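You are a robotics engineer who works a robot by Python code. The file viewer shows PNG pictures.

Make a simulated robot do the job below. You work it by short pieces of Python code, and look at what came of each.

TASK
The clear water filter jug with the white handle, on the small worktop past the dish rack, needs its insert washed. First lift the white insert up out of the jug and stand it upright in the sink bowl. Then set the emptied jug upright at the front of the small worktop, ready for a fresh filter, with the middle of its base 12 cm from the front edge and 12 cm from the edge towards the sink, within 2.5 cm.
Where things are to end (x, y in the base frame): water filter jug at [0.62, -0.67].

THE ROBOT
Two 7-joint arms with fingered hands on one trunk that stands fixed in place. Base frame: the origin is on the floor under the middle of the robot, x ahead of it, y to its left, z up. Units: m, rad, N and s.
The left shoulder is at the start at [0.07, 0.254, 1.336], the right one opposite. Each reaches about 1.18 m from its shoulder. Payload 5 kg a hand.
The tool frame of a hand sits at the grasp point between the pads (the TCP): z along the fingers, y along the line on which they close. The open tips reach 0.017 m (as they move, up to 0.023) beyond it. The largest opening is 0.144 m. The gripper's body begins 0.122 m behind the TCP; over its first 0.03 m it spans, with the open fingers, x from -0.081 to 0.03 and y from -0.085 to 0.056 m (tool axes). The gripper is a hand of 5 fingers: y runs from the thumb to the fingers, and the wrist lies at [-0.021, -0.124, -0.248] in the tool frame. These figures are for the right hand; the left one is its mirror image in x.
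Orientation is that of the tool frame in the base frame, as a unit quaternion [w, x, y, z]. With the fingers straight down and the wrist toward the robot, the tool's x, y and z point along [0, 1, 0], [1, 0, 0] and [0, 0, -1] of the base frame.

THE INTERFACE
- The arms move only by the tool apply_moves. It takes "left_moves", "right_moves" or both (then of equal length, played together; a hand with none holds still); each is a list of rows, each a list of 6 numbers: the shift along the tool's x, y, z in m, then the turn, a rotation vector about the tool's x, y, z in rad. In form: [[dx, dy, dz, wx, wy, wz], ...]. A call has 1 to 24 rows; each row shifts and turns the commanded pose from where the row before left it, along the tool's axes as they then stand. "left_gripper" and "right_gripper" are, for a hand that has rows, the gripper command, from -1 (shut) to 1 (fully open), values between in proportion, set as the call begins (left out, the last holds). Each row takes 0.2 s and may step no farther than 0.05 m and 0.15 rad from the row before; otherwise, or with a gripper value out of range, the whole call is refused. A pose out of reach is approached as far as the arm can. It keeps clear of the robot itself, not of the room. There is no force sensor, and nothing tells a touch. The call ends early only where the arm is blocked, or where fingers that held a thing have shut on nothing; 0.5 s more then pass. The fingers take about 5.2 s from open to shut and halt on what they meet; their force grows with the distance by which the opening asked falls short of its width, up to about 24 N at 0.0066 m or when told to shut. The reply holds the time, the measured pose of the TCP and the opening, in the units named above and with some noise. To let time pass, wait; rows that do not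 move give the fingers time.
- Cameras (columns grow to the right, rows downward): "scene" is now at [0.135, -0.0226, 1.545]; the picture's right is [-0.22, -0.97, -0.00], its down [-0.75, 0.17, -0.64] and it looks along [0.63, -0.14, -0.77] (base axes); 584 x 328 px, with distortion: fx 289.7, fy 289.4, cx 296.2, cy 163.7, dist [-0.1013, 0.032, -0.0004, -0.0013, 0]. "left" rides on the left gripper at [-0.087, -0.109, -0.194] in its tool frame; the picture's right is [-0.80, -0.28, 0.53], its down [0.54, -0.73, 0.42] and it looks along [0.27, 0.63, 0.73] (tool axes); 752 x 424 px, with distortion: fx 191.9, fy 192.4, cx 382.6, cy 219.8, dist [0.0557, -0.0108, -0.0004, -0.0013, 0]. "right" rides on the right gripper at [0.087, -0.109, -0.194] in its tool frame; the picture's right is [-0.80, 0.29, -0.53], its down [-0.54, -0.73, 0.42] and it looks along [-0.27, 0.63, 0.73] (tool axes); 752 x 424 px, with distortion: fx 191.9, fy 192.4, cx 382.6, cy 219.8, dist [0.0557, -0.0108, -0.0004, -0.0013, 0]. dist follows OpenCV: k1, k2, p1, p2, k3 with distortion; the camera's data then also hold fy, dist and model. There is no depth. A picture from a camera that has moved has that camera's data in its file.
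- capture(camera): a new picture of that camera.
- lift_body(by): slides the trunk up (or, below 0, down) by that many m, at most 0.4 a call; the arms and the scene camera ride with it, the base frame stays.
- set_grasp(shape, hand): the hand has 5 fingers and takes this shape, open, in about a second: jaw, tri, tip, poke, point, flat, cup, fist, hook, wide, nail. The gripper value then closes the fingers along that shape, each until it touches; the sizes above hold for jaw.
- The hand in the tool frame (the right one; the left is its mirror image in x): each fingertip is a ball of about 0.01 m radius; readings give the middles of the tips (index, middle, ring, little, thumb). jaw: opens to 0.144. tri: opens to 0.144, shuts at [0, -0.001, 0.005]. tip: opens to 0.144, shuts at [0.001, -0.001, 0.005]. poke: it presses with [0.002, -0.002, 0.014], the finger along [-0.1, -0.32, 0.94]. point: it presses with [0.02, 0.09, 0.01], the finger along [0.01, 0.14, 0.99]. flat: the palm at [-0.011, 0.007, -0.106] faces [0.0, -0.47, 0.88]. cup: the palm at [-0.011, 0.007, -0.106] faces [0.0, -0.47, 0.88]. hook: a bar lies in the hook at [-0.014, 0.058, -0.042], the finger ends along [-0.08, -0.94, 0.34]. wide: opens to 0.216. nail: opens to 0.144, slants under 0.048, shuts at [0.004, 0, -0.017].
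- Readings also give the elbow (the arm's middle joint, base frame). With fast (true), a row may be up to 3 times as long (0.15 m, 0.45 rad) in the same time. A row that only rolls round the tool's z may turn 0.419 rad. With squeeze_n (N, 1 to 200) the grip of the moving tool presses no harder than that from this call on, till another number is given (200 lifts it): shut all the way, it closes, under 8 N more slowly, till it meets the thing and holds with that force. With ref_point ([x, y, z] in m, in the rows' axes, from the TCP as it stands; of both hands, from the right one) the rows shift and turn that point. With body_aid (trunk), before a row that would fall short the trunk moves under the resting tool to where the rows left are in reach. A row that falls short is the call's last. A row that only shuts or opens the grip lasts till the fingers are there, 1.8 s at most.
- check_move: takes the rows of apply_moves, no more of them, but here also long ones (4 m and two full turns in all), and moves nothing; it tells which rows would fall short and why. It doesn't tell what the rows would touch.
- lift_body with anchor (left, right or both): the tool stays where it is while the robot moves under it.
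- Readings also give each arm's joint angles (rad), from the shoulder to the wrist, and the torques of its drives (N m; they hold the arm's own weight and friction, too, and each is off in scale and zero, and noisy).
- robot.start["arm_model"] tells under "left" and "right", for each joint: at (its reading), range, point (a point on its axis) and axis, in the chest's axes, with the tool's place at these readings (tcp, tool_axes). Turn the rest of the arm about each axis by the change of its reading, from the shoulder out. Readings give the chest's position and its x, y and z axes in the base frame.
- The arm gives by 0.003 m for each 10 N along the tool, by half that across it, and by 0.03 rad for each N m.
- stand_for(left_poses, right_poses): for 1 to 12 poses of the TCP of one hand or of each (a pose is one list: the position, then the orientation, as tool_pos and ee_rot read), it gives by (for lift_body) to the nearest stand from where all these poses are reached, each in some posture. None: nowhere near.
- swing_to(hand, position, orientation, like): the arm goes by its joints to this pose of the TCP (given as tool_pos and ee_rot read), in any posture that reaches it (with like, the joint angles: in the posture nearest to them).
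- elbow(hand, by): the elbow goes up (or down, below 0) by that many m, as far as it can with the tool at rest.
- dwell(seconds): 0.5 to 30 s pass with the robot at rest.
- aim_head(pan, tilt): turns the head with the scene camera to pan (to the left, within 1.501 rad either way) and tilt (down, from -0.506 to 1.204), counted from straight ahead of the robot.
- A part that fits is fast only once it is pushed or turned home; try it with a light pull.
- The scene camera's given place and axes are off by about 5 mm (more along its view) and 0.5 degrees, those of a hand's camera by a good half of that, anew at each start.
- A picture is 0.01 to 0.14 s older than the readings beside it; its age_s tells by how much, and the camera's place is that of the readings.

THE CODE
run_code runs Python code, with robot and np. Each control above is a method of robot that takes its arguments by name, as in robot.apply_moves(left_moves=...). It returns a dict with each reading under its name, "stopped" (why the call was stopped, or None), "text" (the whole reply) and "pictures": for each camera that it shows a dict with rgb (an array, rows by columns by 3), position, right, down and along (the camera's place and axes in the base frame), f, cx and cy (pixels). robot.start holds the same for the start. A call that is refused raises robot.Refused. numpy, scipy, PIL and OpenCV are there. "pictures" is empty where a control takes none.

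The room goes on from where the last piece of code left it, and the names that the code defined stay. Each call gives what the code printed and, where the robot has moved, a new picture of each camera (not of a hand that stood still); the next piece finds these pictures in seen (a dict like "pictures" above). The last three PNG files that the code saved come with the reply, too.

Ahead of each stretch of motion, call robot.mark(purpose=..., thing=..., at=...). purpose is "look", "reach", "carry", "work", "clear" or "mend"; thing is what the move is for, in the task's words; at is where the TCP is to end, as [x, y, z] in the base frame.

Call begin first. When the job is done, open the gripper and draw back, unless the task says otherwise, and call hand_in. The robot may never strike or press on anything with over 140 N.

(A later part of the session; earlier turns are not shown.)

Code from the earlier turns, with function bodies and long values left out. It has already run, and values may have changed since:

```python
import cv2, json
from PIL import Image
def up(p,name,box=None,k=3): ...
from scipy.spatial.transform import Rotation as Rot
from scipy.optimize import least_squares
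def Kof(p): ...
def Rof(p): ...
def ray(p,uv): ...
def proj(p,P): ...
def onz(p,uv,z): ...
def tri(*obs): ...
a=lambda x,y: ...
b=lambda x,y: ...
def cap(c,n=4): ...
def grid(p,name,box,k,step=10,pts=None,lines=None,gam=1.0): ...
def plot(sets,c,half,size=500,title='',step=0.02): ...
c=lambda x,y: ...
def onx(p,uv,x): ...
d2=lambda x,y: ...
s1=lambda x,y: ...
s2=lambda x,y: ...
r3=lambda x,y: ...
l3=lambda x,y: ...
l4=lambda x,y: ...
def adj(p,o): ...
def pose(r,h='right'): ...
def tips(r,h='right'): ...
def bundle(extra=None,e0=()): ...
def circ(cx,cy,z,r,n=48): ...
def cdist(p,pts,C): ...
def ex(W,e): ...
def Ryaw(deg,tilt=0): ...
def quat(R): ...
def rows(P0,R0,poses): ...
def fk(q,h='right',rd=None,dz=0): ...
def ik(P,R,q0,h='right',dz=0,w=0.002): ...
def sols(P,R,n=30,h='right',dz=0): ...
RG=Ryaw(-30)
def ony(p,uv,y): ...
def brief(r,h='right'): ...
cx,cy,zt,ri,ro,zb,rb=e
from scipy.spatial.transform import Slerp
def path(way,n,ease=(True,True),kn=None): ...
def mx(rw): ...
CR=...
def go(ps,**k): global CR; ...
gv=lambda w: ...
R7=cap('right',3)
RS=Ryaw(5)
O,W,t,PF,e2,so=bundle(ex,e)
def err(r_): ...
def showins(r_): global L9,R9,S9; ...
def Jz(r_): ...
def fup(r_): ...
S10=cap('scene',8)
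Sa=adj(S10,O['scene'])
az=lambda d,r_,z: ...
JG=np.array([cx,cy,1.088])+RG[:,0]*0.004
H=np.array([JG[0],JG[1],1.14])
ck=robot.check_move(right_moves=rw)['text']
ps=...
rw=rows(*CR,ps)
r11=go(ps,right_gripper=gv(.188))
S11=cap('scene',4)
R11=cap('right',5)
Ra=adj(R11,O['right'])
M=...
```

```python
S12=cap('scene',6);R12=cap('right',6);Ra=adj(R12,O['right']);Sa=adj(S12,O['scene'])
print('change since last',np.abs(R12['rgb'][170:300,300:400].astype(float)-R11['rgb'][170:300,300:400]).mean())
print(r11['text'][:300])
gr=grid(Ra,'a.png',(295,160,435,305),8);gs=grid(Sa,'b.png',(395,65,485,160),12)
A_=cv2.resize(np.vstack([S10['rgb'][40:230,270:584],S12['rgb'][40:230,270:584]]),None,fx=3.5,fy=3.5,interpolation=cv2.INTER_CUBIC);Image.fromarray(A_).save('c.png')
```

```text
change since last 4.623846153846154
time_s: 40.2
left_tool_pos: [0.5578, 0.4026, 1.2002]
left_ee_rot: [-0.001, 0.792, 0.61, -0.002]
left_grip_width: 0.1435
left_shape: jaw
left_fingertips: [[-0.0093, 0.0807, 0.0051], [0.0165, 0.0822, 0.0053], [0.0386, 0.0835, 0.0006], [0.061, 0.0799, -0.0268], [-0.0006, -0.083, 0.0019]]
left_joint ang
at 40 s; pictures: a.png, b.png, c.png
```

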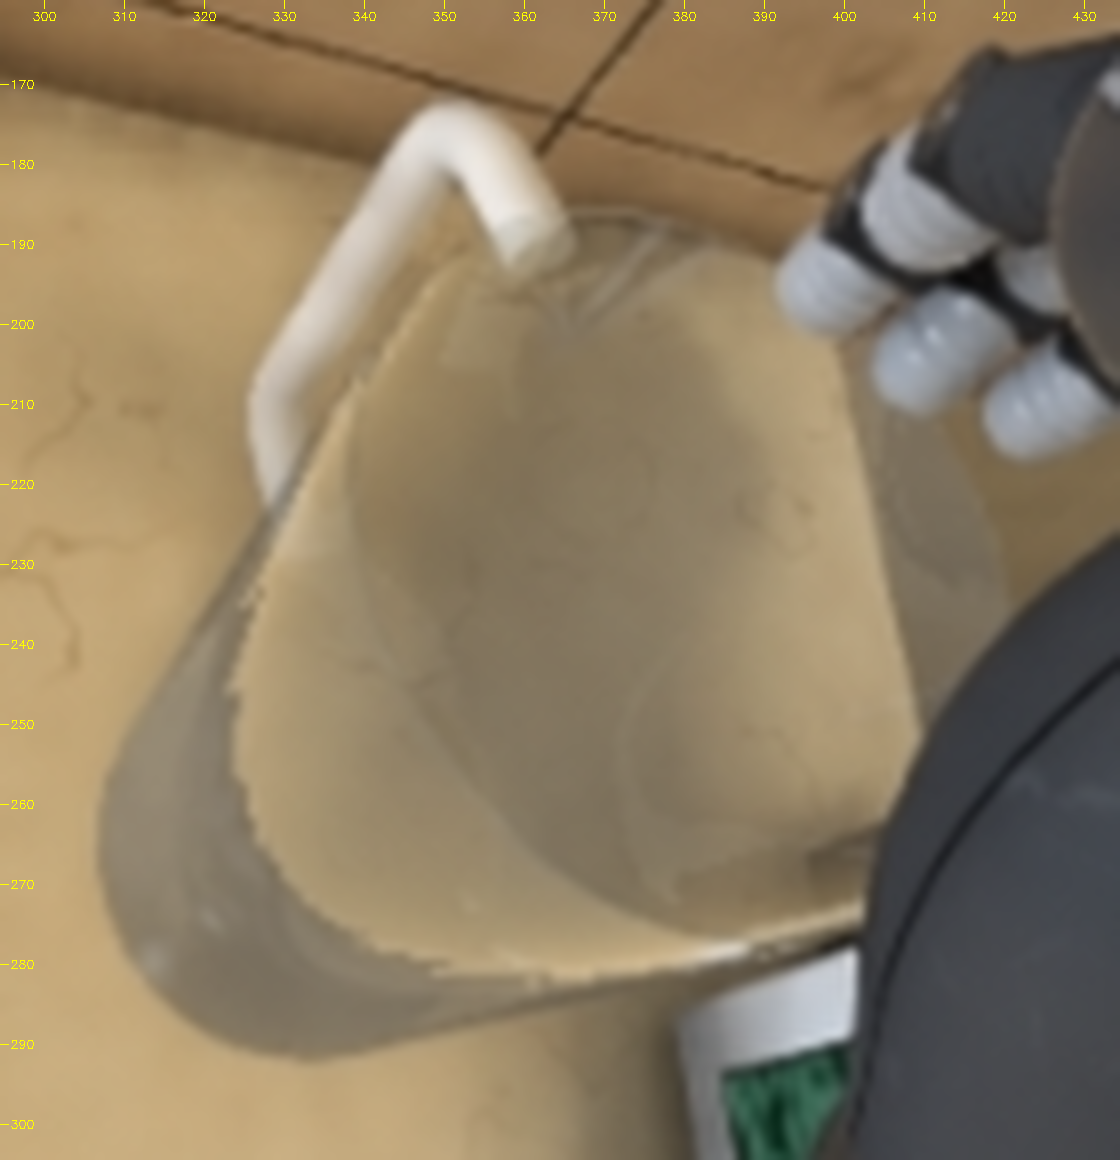

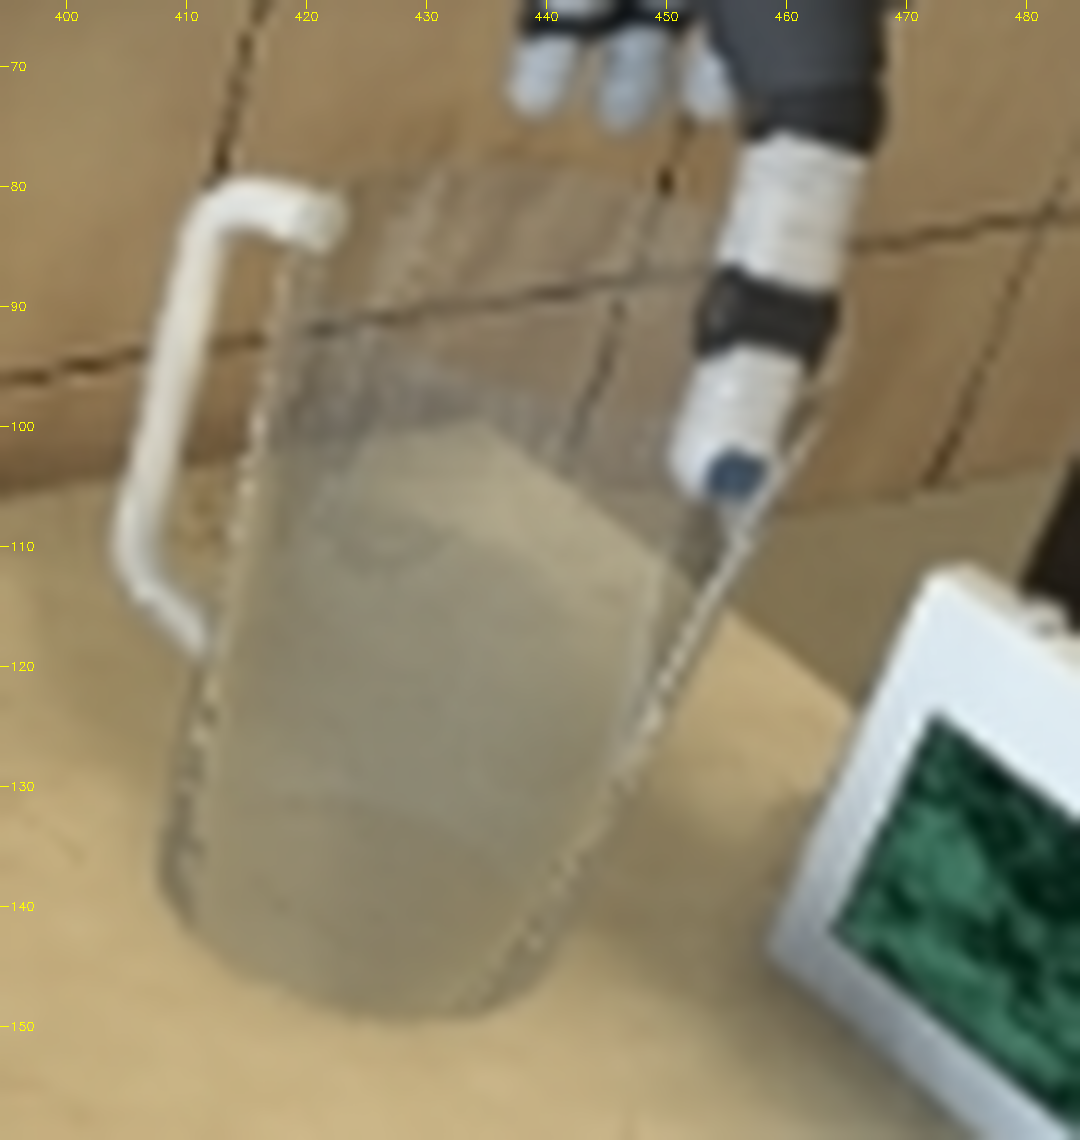

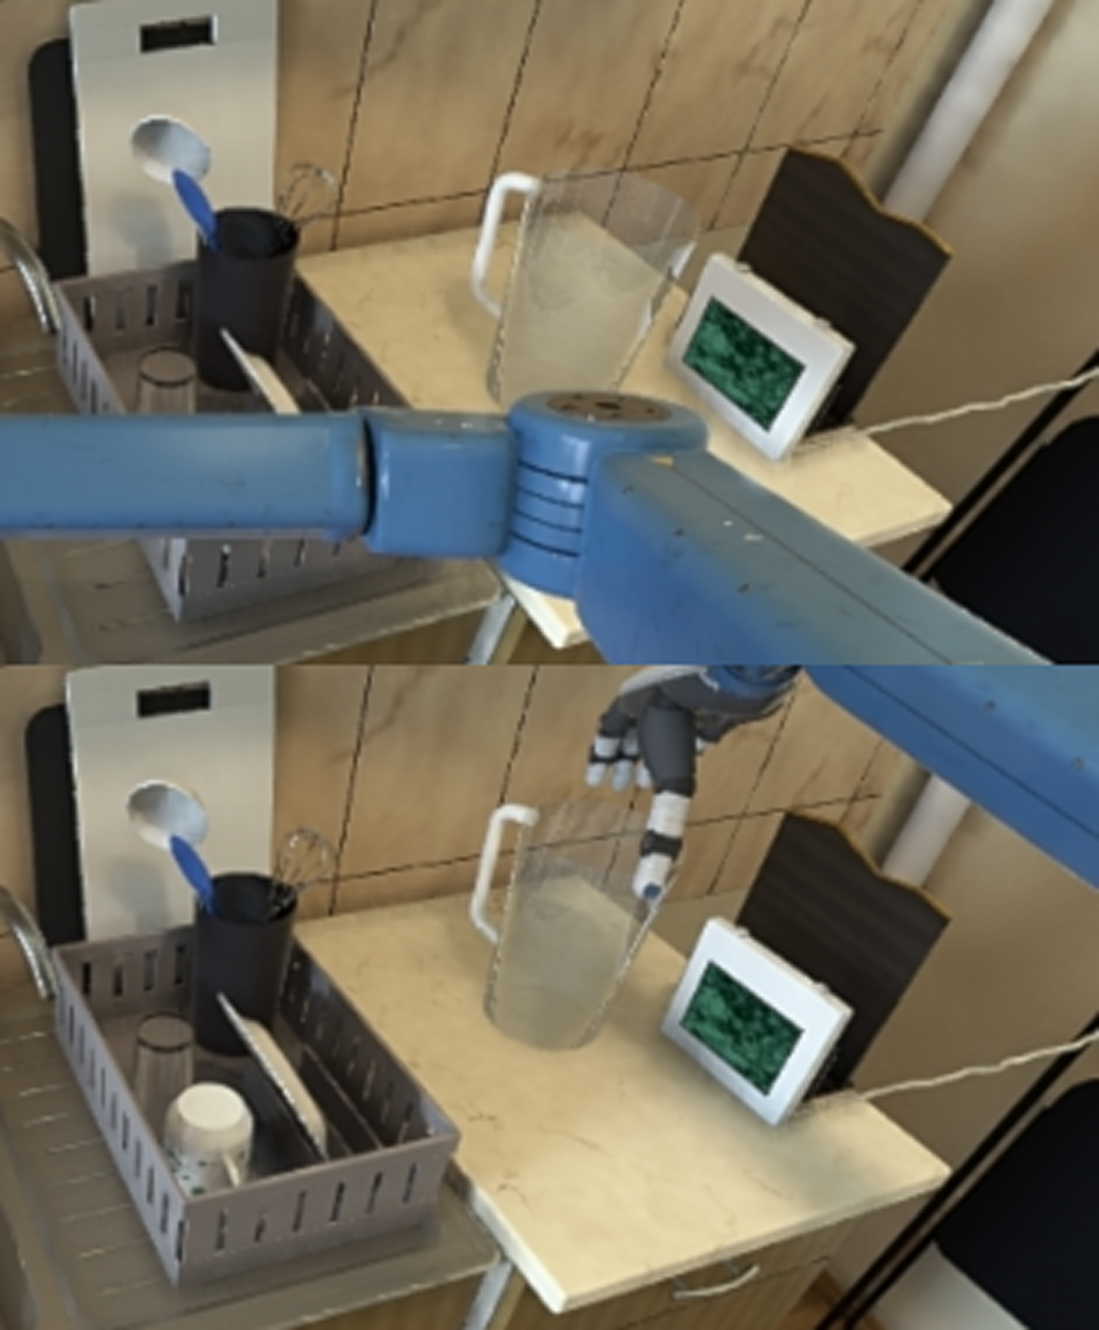

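```python
bR=[gr(*q) for q in [(110,770),(97,850),(112,930),(160,1000),(230,1046),(310,1061),(370,1054)]]
bS=[gs(*q) for q in [(157,865),(180,925),(240,975),(320,1012),(400,1024),(480,1016),(535,985)]]
tR=[gr(*q) for q in [(620,205),(720,232),(930,425),(985,520),(1008,610)]]
def f(x):
    return np.r_[cdist(Ra,np.array(bR),circ(x[0],x[1],zb,rb,96)),cdist(Sa,np.array(bS),circ(x[0],x[1],zb,rb,96)),cdist(Ra,np.array(tR),circ(x[0],x[1],1.106,.077,96))]
so=least_squares(f,[.84,-.79]);jx,jy=so.x;print(so.x,so.fun.round(1))
hp=tri((Ra,gr(450,135)),(Sa,gs(225,205)));print(hp,np.degrees(np.arctan2(hp[0][1]-jy,hp[0][0]-jx)))
M=[circ(jx,jy,1.106,.077,36),circ(jx,jy,zb,rb,36)]
grid(Ra,'a.png',(295,160,435,305),8,pts=M);grid(Sa,'b.png',(395,65,485,160),10,pts=M)
print('board corners',tri((Sa,(370+1029/6,70+255/6)),(W['R3'],d2(951,673))),[ony(Sa,(370+750/6,70+72/6),y) for y in (-.97,-1.0)])
JG=np.array([jx,jy,1.088])+RG[:,0]*0.004;TG=np.array([.62,-.673,1.088])+RG[:,0]*0.004
print(robot.check_move(right_moves=rows(*CR,[(JG+[0,0,.05],RG),(JG,RG),(JG+[0,0,.035],RG),(TG+[0,0,.035],RG),(TG,RG)]))['text'])
print(ik(JG,RG,np.array(r11['right_joint angles'])))
```

```text
[ 0.8326 -0.7715] [-0.5 -0.5 -0.2 -0.2 -0.3 -0.3  0.1 -0.6 -0.4 -0.2  0.1 -0.1 -0.1 -0.   0.1 -0.1 -1.4 -0.6 -0.8]
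(array([ 0.9332, -0.7319,  1.0864]), [0.0001, 0.0001]) 21.487746655596762
board corners (array([ 0.6221, -1.0133,  1.0933]), [0.0005, 0.0005]) [array([ 0.793, -0.97 ,  1.122]), array([ 0.814, -1.   ,  1.109])]
every row is in reach
right fingertips at the last pose, as now bent (base frame): [[0.716, -0.715, 1.099], [0.704, -0.736, 1.097], [0.693, -0.756, 1.103], [0.678, -0.774, 1.131], [0.53, -0.617, 1.099]]
(array([ 1.251 ,  1.1317, -1.0493,  1.1235,  1.0476, -1.1421,  0.5082]), np.float64(1.2443486807581089e-05))
at 40 s; pictures: scene, a.png, b.png
```

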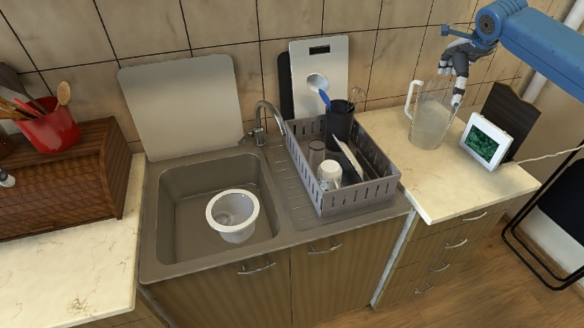

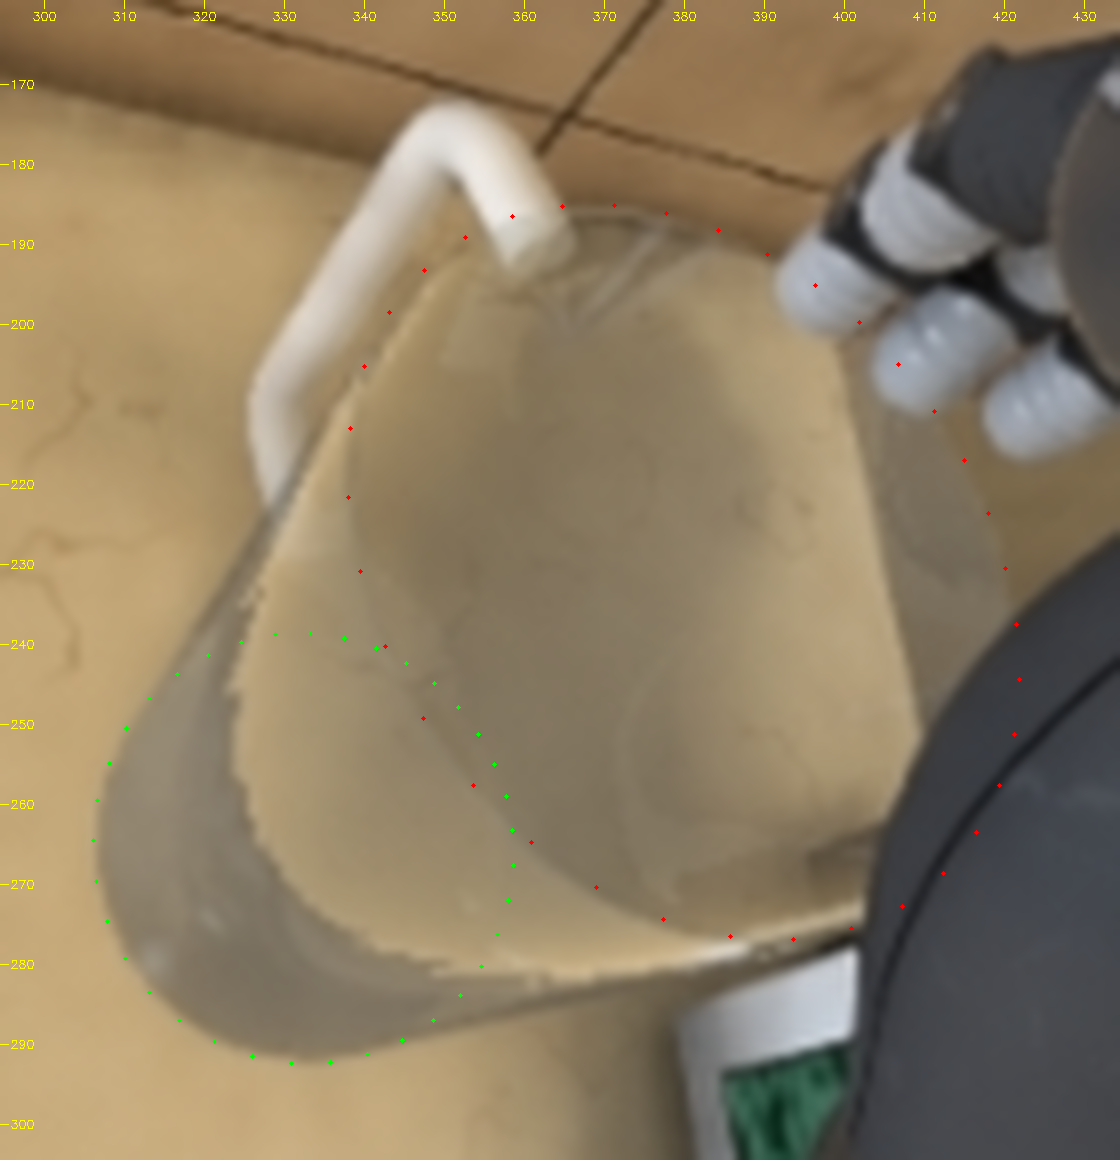

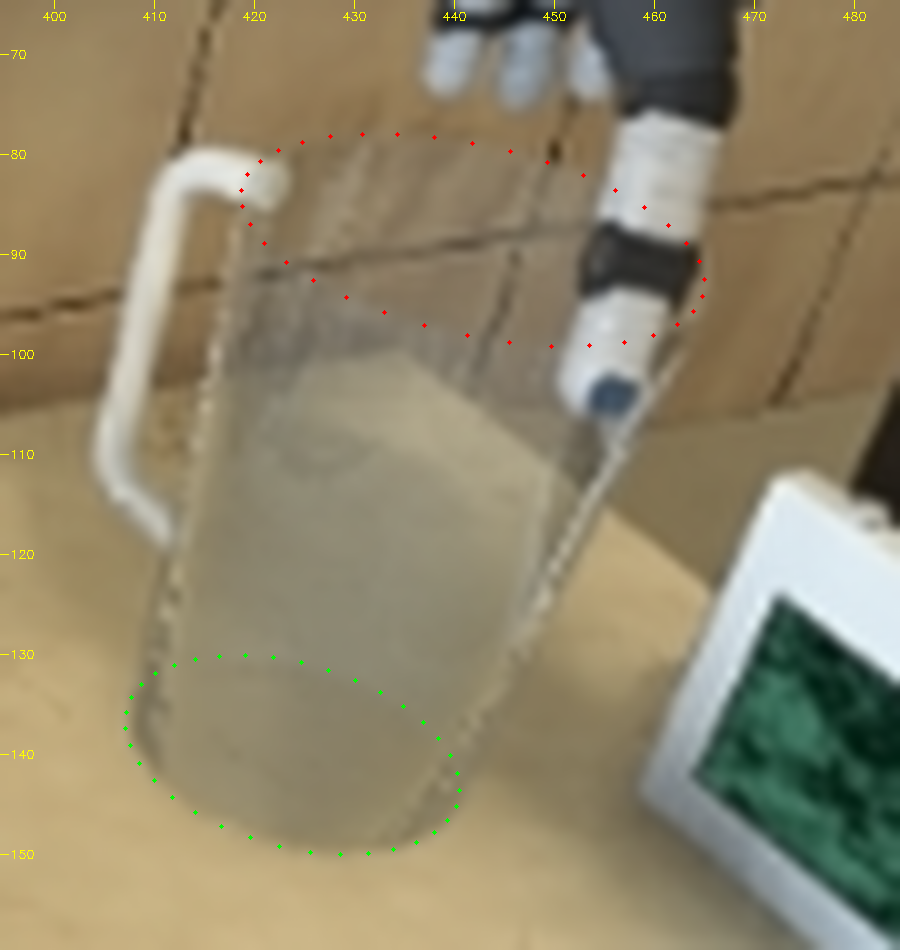

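```python
ps=path([CR,((JG[0]-.008,JG[1]+.005,1.134),RG),((JG[0],JG[1],1.115),RG),(JG,RG)],10,kn=3)
robot.mark(purpose='reach',thing='water filter jug',at=JG.tolist())
r12=go(ps);brief(r12);tp=tips(r12);print(np.hypot(tp[:,0]-jx,tp[:,1]-jy))
def showjug(x,y,dz,r_):
    global Ra,Sa
    Ra=adj(cap('right',4),O['right']);Sa=adj(cap('scene',4),O['scene'])
    M=[circ(x,y,1.106+dz,.077,24),circ(x,y,zb+dz,rb,24),tips(r_)]
    grid(Ra,'a.png',(250,160,460,400),4.5,pts=M);grid(Sa,'b.png',(380,50,550,230),6,pts=M)
showjug(jx,jy,0,r12)
```

```text
t 42.8 stopped None
right tool_pos [0.834, -0.7678, 1.0874]
right ee_rot [0.001, 0.865, 0.502, 0.0]
right grip_width 0.1882
right fingertips [[0.0075, 0.1031, -0.0113], [-0.0154, 0.1041, -0.0087], [-0.0393, 0.1047, -0.0157], [-0.0627, 0.1006, -0.0431], [-0.0002, -0.1055, -0.0105]]
right joint angles [1.248, 1.15, -1.054, 1.152, 1.051, -1.14, 0.522]
right joint torques [28.41, 13.79, 12.03, 6.36, -1.45, 2.49, -0.1]
right elbow [0.2831, -0.6709, 1.2829]
chest [0.0065, -0.001, 1.3358]
[0.1031 0.1041 0.1099 0.1159 0.1062]
at 43 s; pictures: scene, right, a.png, b.png
```

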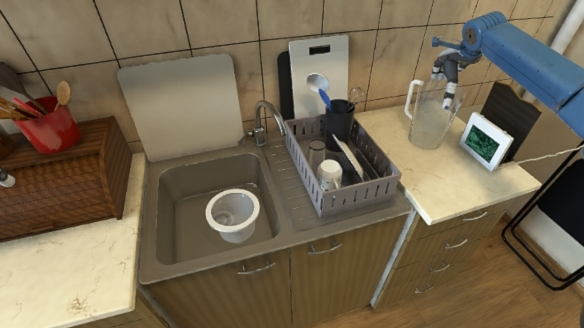

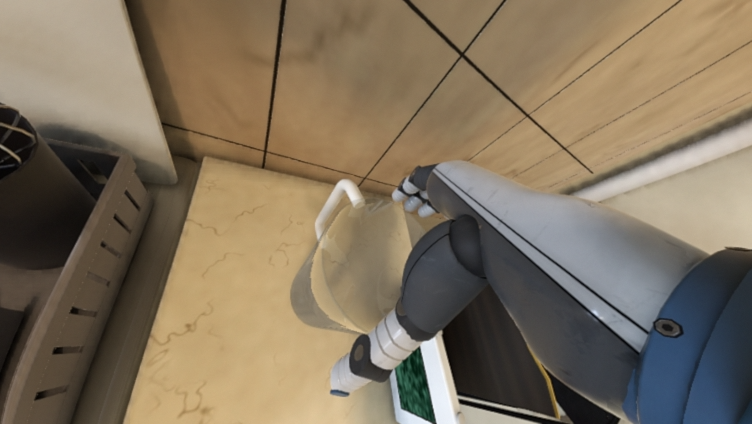

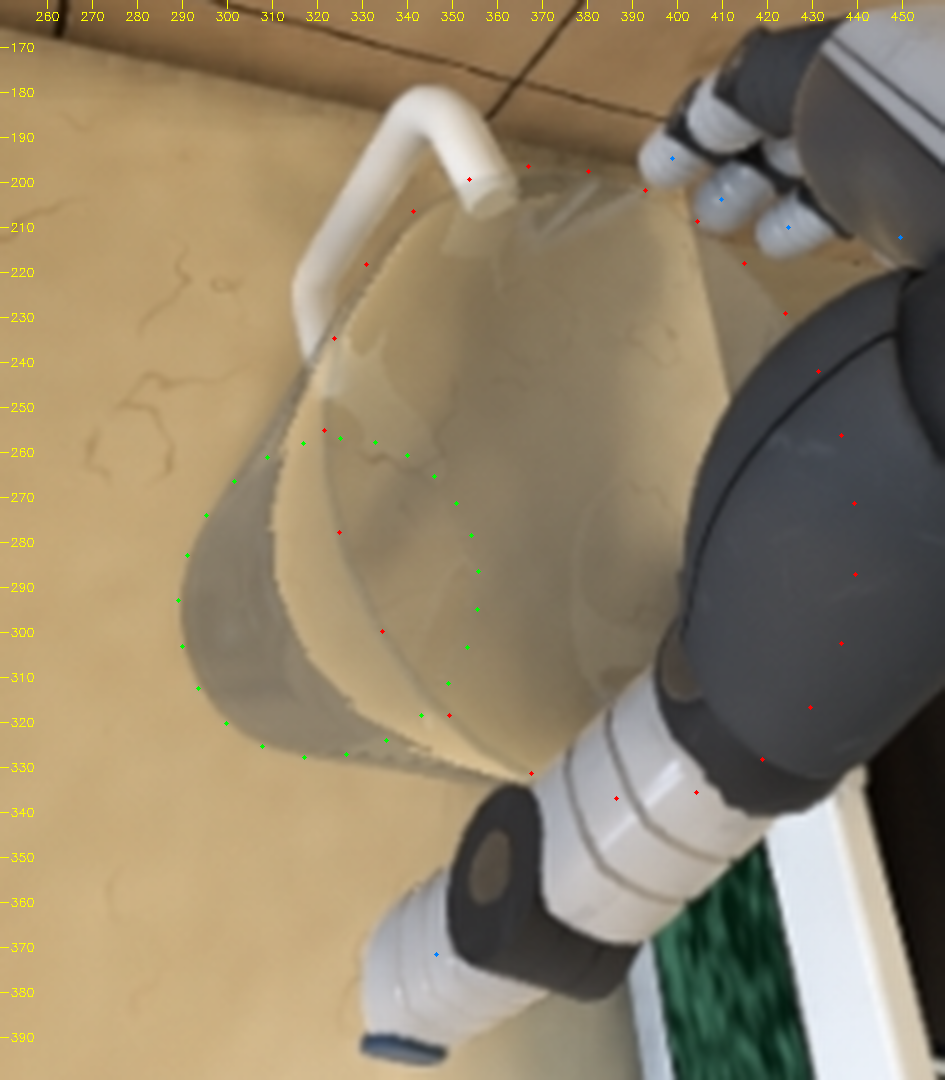

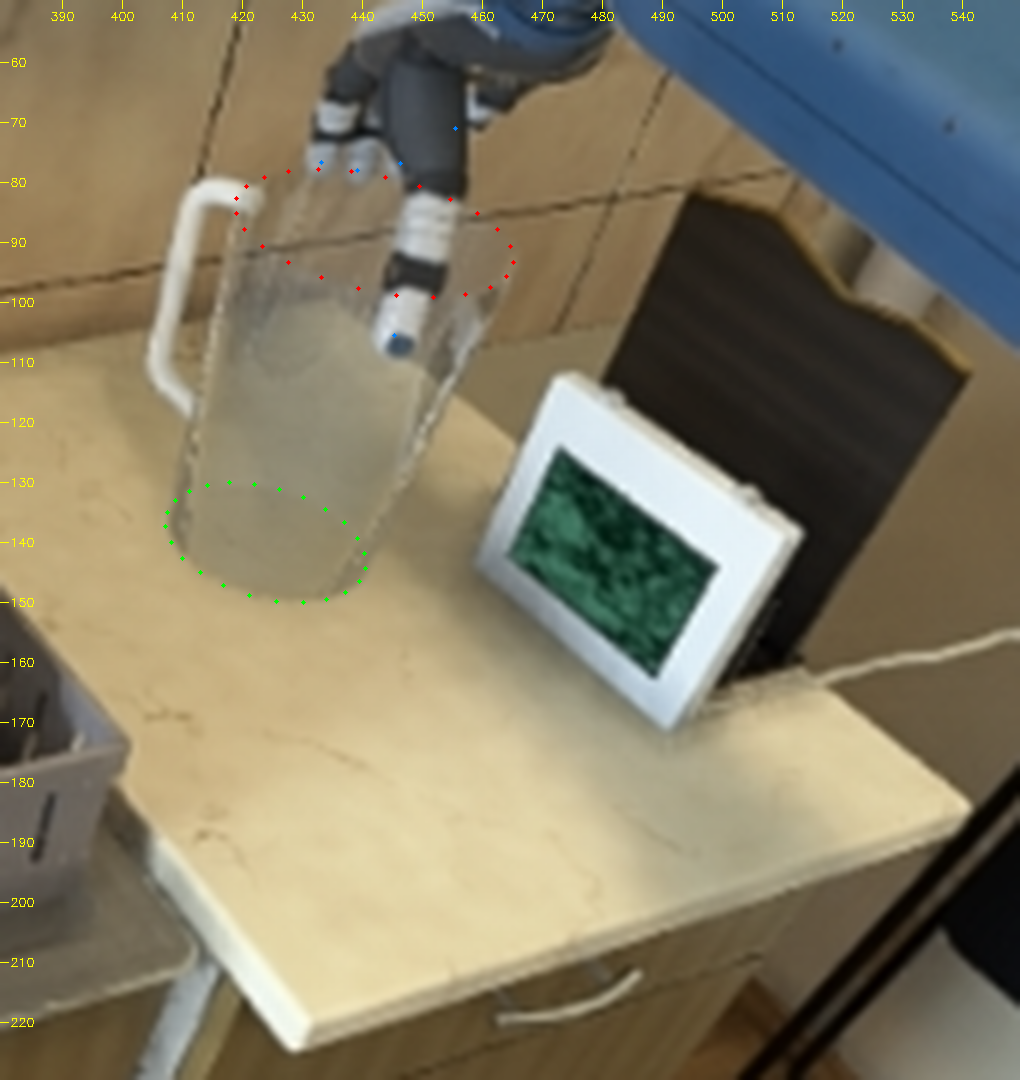

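```python
r13=go([CR]*5,right_gripper=gv(.138),squeeze_n=20);brief(r13)
if .143<r13['right_grip_width']<.16 and not r13['stopped']:
    robot.mark(purpose='carry',thing='water filter jug',at=TG.tolist())
    r14=go(path([CR,(JG+[0,0,.03],RG)],4,kn=2));brief(r14);print(err(r14))
    showjug(jx,jy,r14['right_tool_pos'][2]-r13['right_tool_pos'][2],r14)
```

```text
t 45.1 stopped None
right tool_pos [0.8348, -0.7664, 1.0905]
right ee_rot [0.006, 0.866, 0.501, 0.006]
right grip_width 0.1507
right fingertips [[0.0091, 0.0883, 0.002], [-0.0162, 0.08, 0.0053], [-0.0389, 0.0762, 0.0002], [-0.0602, 0.076, -0.0242], [-0.0008, -0.0862, 0.0003]]
right joint angles [1.244, 1.155, -1.052, 1.162, 1.047, -1.129, 0.531]
right joint torques [25.83, 13.43, 10.58, 5.33, -1.21, 1.31, -0.24]
right elbow [0.2803, -0.6701, 1.2835]
chest [0.006, -0.0006, 1.3358]
t 47.0 stopped None
right tool_pos [0.8347, -0.7694, 1.1176]
right ee_rot [0.001, 0.866, 0.501, 0.0]
right grip_width 0.1508
right fingertips [[0.0089, 0.086, 0.0026], [-0.0151, 0.0803, 0.0064], [-0.0389, 0.0762, 0.0002], [-0.0602, 0.076, -0.0242], [-0.0008, -0.0862, 0.0003]]
right joint angles [1.288, 1.145, -1.035, 1.147, 1.049, -1.19, 0.497]
right joint torques [30.33, 12.83, 13.2, 7.78, -1.45, 3.0, -0.05]
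right elbow [0.2882, -0.6673, 1.2904]
chest [0.007, -0.0014, 1.3358]
(array([ 0.0001, -0.0013, -0.0004]), array([-0.0017, -0.001 , -0.0018]))
at 47 s; pictures: scene, right, a.png, b.png
```

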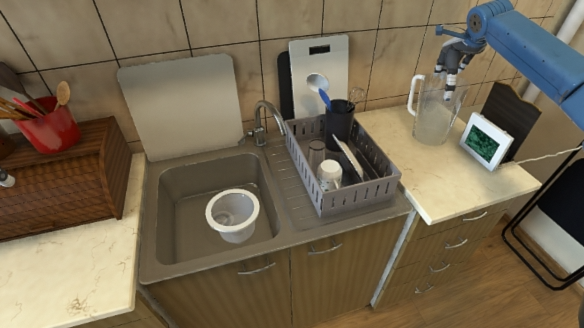

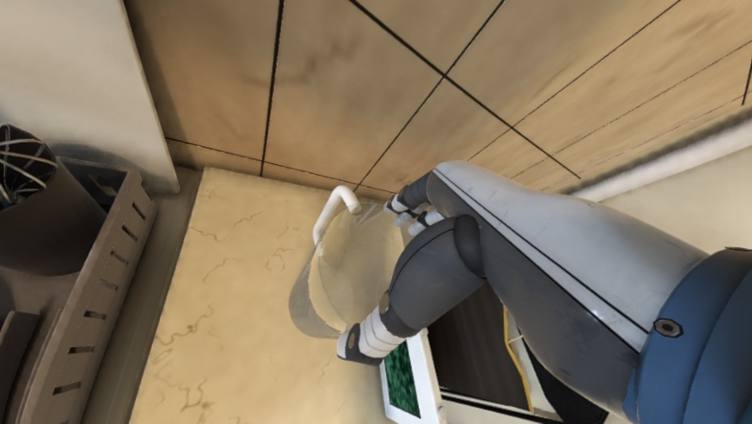

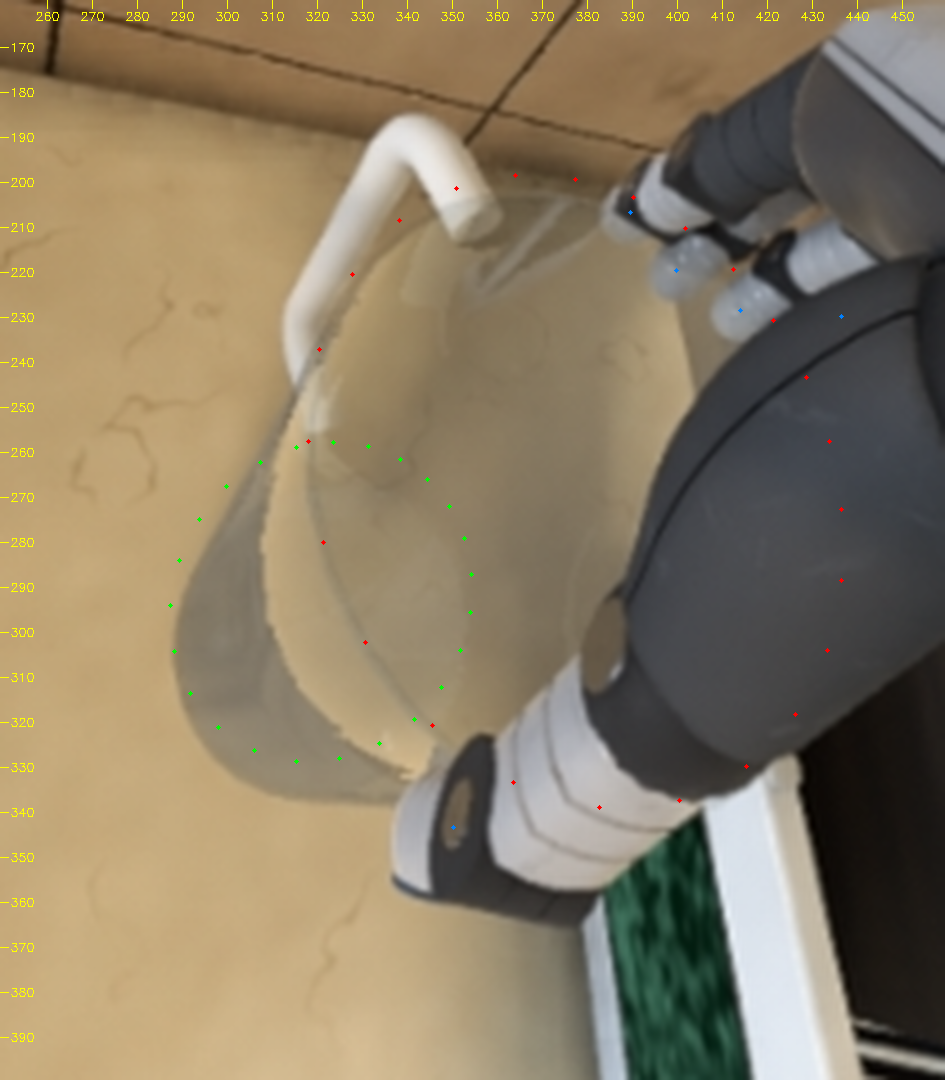

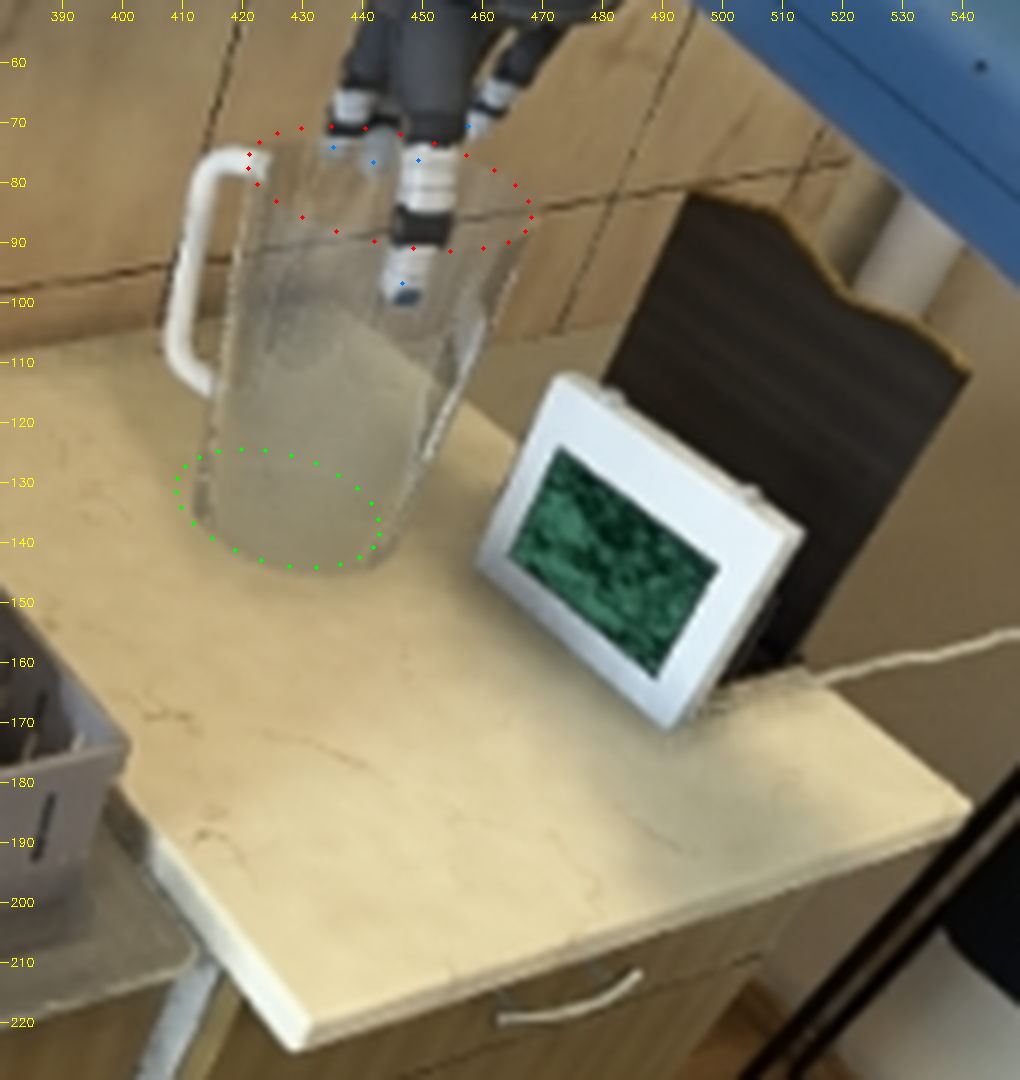

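```python
ja=lambda x,y:(250+(x+.5)/4.5-.5,160+(y+.5)/4.5-.5)
jb=lambda x,y:(380+(x+.5)/6-.5,50+(y+.5)/6-.5)
gr=grid(Ra,'a.png',(280,180,430,350),7);gs=grid(Sa,'b.png',(395,60,485,155),12)
```

```text
at 47 s; pictures: a.png, b.png
```

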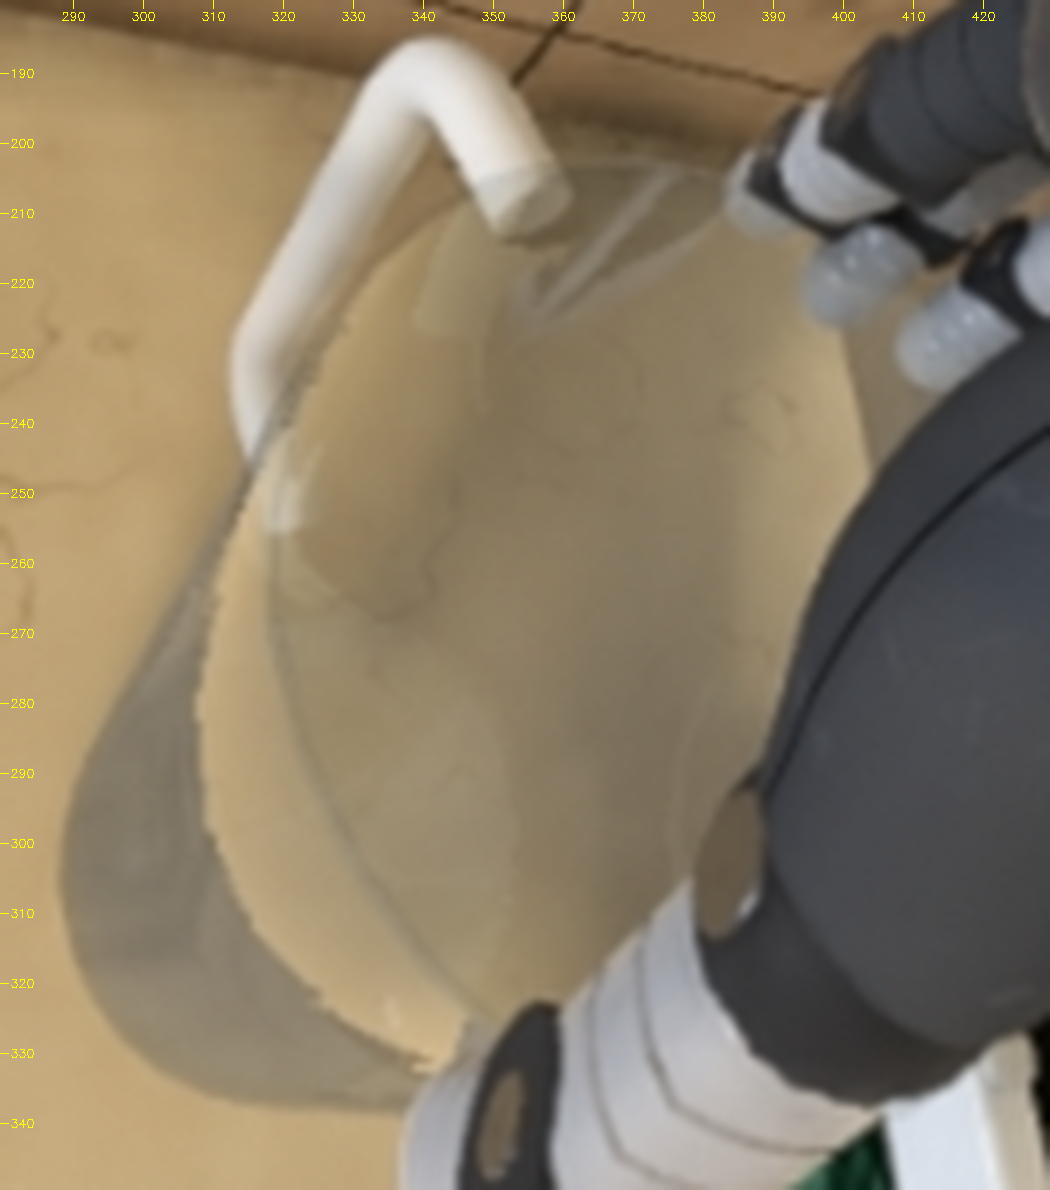

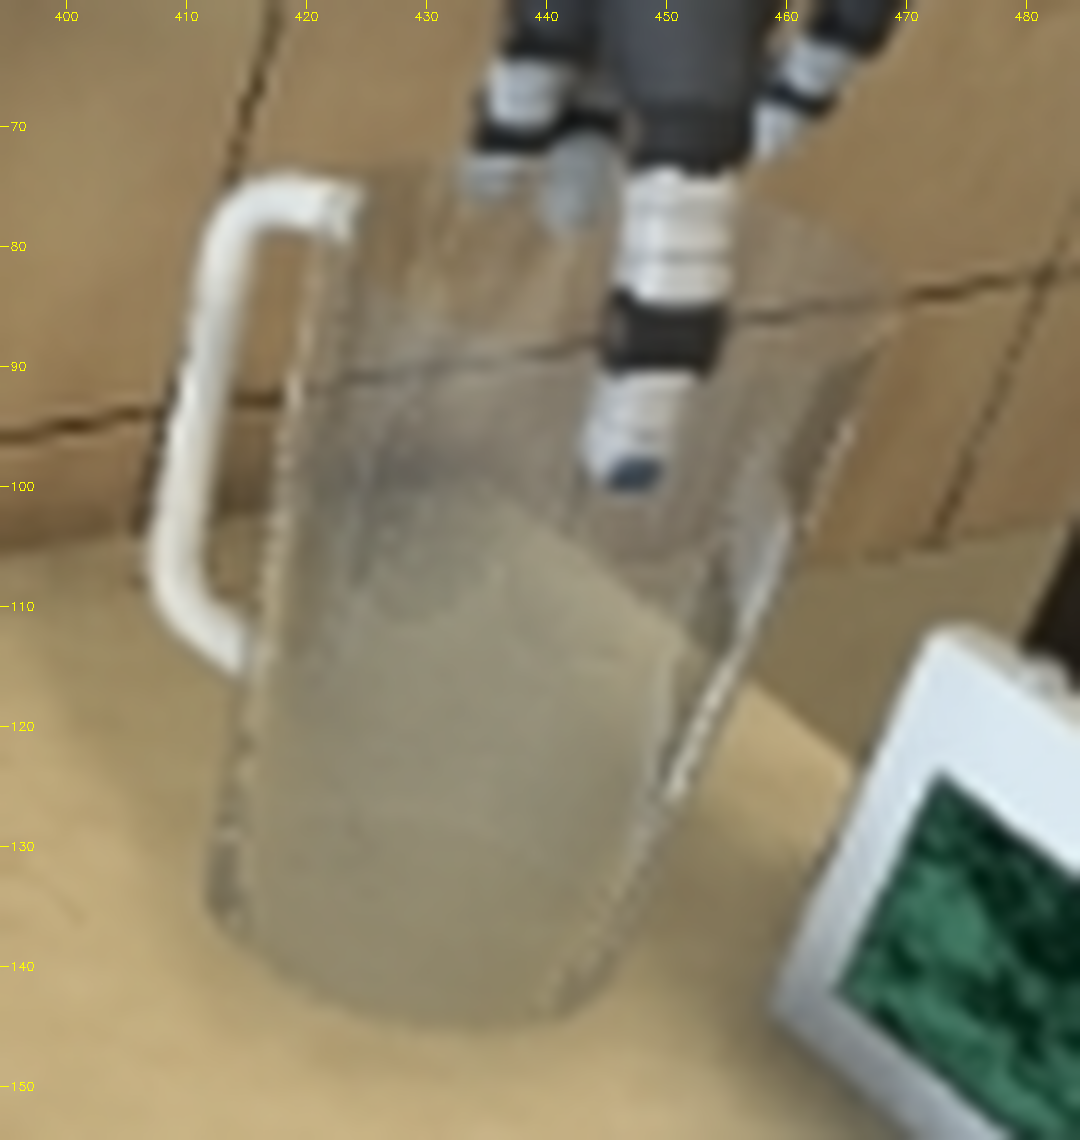

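```python
bR=[gr(*q) for q in [(75,790),(58,875),(72,955),(115,1035),(170,1080),(240,1104)]]
bS=[gs(*q) for q in [(203,890),(222,940),(290,990),(370,1020),(460,1032),(550,1024),(600,995)]]
tR=[gr(*q) for q in [(480,178),(560,164),(640,162),(710,173),(266,600),(278,690),(310,790),(365,890),(430,970)]]
tS=[gs(*q) for q in [(400,165),(780,203),(850,242),(895,300)]]
def jugc(x):
    Rj=Rot.from_rotvec([x[3],x[4],0]).as_matrix()
    return x[:3]+circ(0,0,0,.063,96)@Rj.T,x[:3]+circ(0,0,1.106-zb,.0765,96)@Rj.T,Rj
def f(x):
    B,Tp,_=jugc(x)
    return np.r_[cdist(Ra,np.array(bR),B),cdist(Sa,np.array(bS),B),cdist(Ra,np.array(tR),Tp),cdist(Sa,np.array(tS),Tp)]
so=least_squares(f,[jx,jy,zb+.025,0,0]);print(so.x,so.fun.round(1))
B,Tp,Rj=jugc(so.x);P_,Q_=pose(r14);bt=Q_.T@(so.x[:3]-P_);print('base in tool',bt,'lowest',B[:,2].min())
RT=Rj.T@Q_;TG=np.array([.62,-.673,zb])-RT@bt;print(TG,RT)
grid(Ra,'a.png',(280,180,430,350),6,pts=[B[::2],Tp[::2]]);grid(Sa,'b.png',(395,60,485,155),10,pts=[B[::3],Tp[::3]])
ps=path([CR,((CR[0]+TG)/2+[0,0,.02],Slerp([0,1],Rot.from_matrix([RG,RT]))(.55).as_matrix()),(TG+[.012,-.005,.022],RT),(TG+[0,0,.005],RT)],13,kn=4)
print(mx(rows(*CR,ps)),robot.check_move(right_moves=rows(*CR,ps))['text'])
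```

```text
[ 0.8176 -0.7725  0.9114 -0.0091  0.0563] [-0.   0.3 -0.1  0.  -0.1 -0.2 -0.   0.3  0.1  0.1 -0.1  0.1  0.2  0.6 -0.4 -0.3  0.1 -0.2  0.1  0.3  0.  -0.3 -0.4  0.4  0.4  0.6]
base in tool [-0.011  -0.0136  0.2062] lowest 0.9078011526783815
[ 0.6255 -0.6718  1.0912] [[ 0.4975  0.8656  0.0572]
 [ 0.8667 -0.4987  0.0073]
 [ 0.0349  0.0459 -0.9983]]
(np.float64(0.027), np.float64(0.0069)) every row is in reach
right fingertips at the last pose, as now bent (base frame): [[0.704, -0.707, 1.097], [0.687, -0.725, 1.093], [0.672, -0.744, 1.098], [0.659, -0.763, 1.121], [0.551, -0.629, 1.092]]
at 47 s; pictures: scene, a.png, b.png
```

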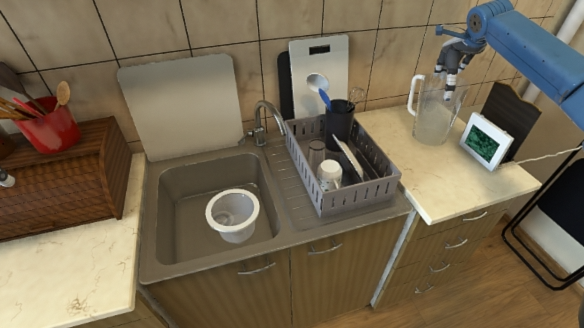

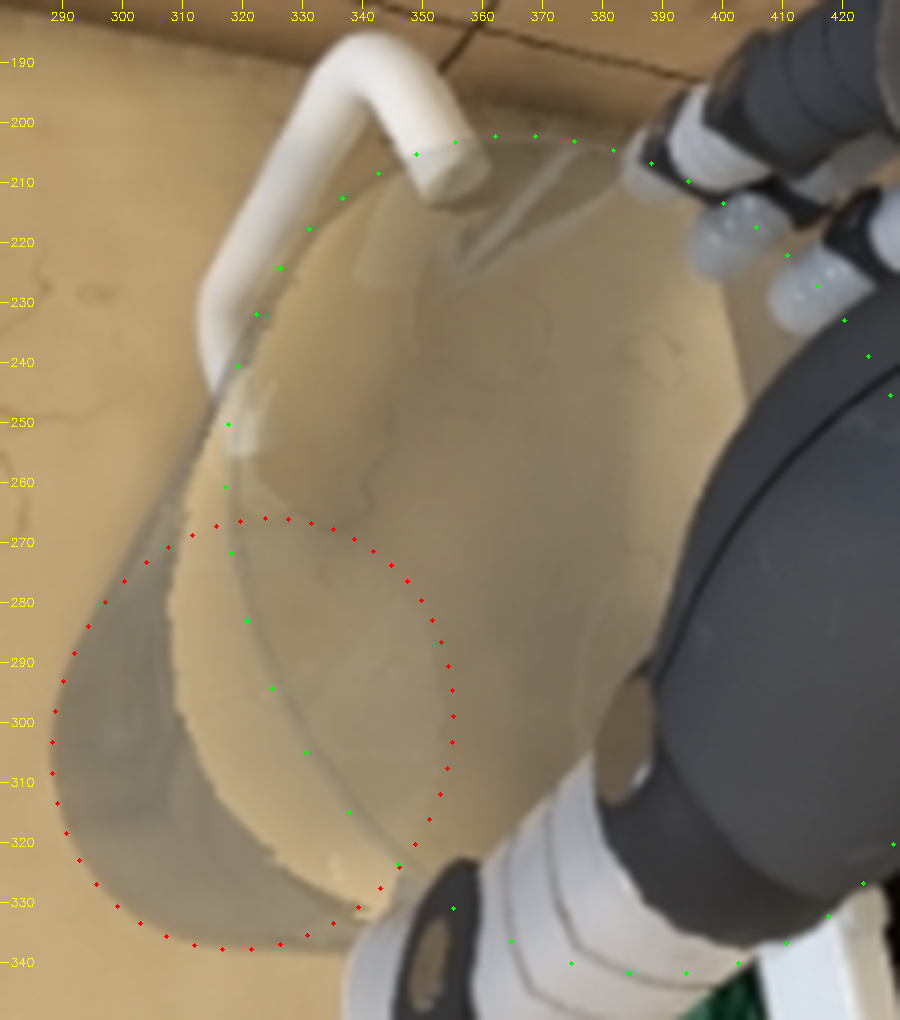

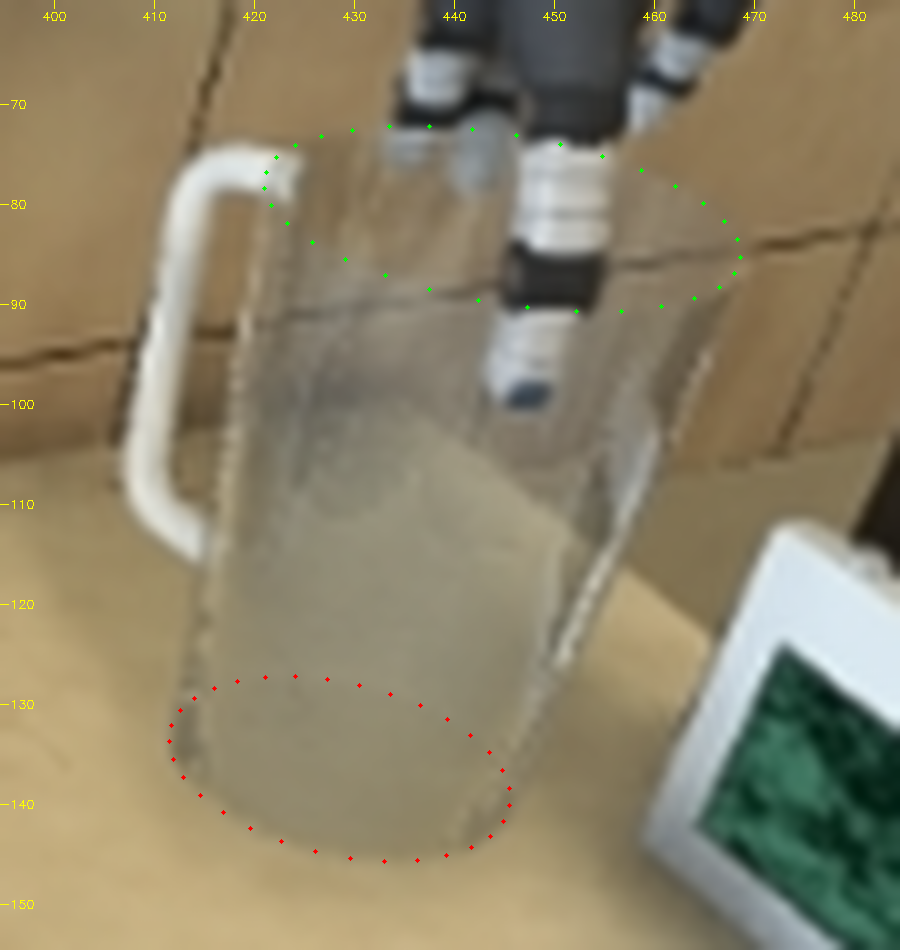

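```python
robot.mark(purpose='carry',thing='water filter jug',at=TG.tolist())
r15=go(ps);brief(r15);print(err(r15))
r16=r15
if not r15['stopped']:
    J=Jz(r15);t0=np.array(r15['right_joint torques'])
    for dz in (.006,.003,.003):
        r16=go([(CR[0]-[0,0,dz/2],RT),(CR[0]-[0,0,dz],RT)])
        f_=fup(r16);print(CR[0],err(r16),r16['right_joint torques'],round(f_,2),r16['stopped'])
        if f_>2.2 or r16['stopped']:break
showjug(.62,-.673,0,r16)
```

```text
t 50.0 stopped None
right tool_pos [0.6248, -0.6723, 1.0991]
right ee_rot [0.013, 0.865, 0.501, 0.026]
right grip_width 0.1517
right fingertips [[0.0084, 0.0827, 0.0039], [-0.0141, 0.0811, 0.0062], [-0.0389, 0.0762, 0.0002], [-0.0602, 0.076, -0.0242], [0.0006, -0.0843, 0.0001]]
right joint angles [1.035, 1.669, -1.061, 1.957, 1.063, -1.061, 0.988]
right joint torques [14.77, 19.25, 13.23, 0.31, -1.75, 1.55, -0.08]
right elbow [0.0642, -0.7214, 1.3601]
chest [0.0038, -0.0001, 1.3357]
(array([-0.0007, -0.0005,  0.0029]), array([-0.0026, -0.0029, -0.0012]))
[ 0.6255 -0.6718  1.0902] (array([-0.0011, -0.    ,  0.0085]), array([-0.0098, -0.0024, -0.0013])) [10.14, 16.08, 9.04, 0.1, -0.87, 0.61, -0.21] 8.81 None
at 51 s; pictures: scene, right, a.png, b.png
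```

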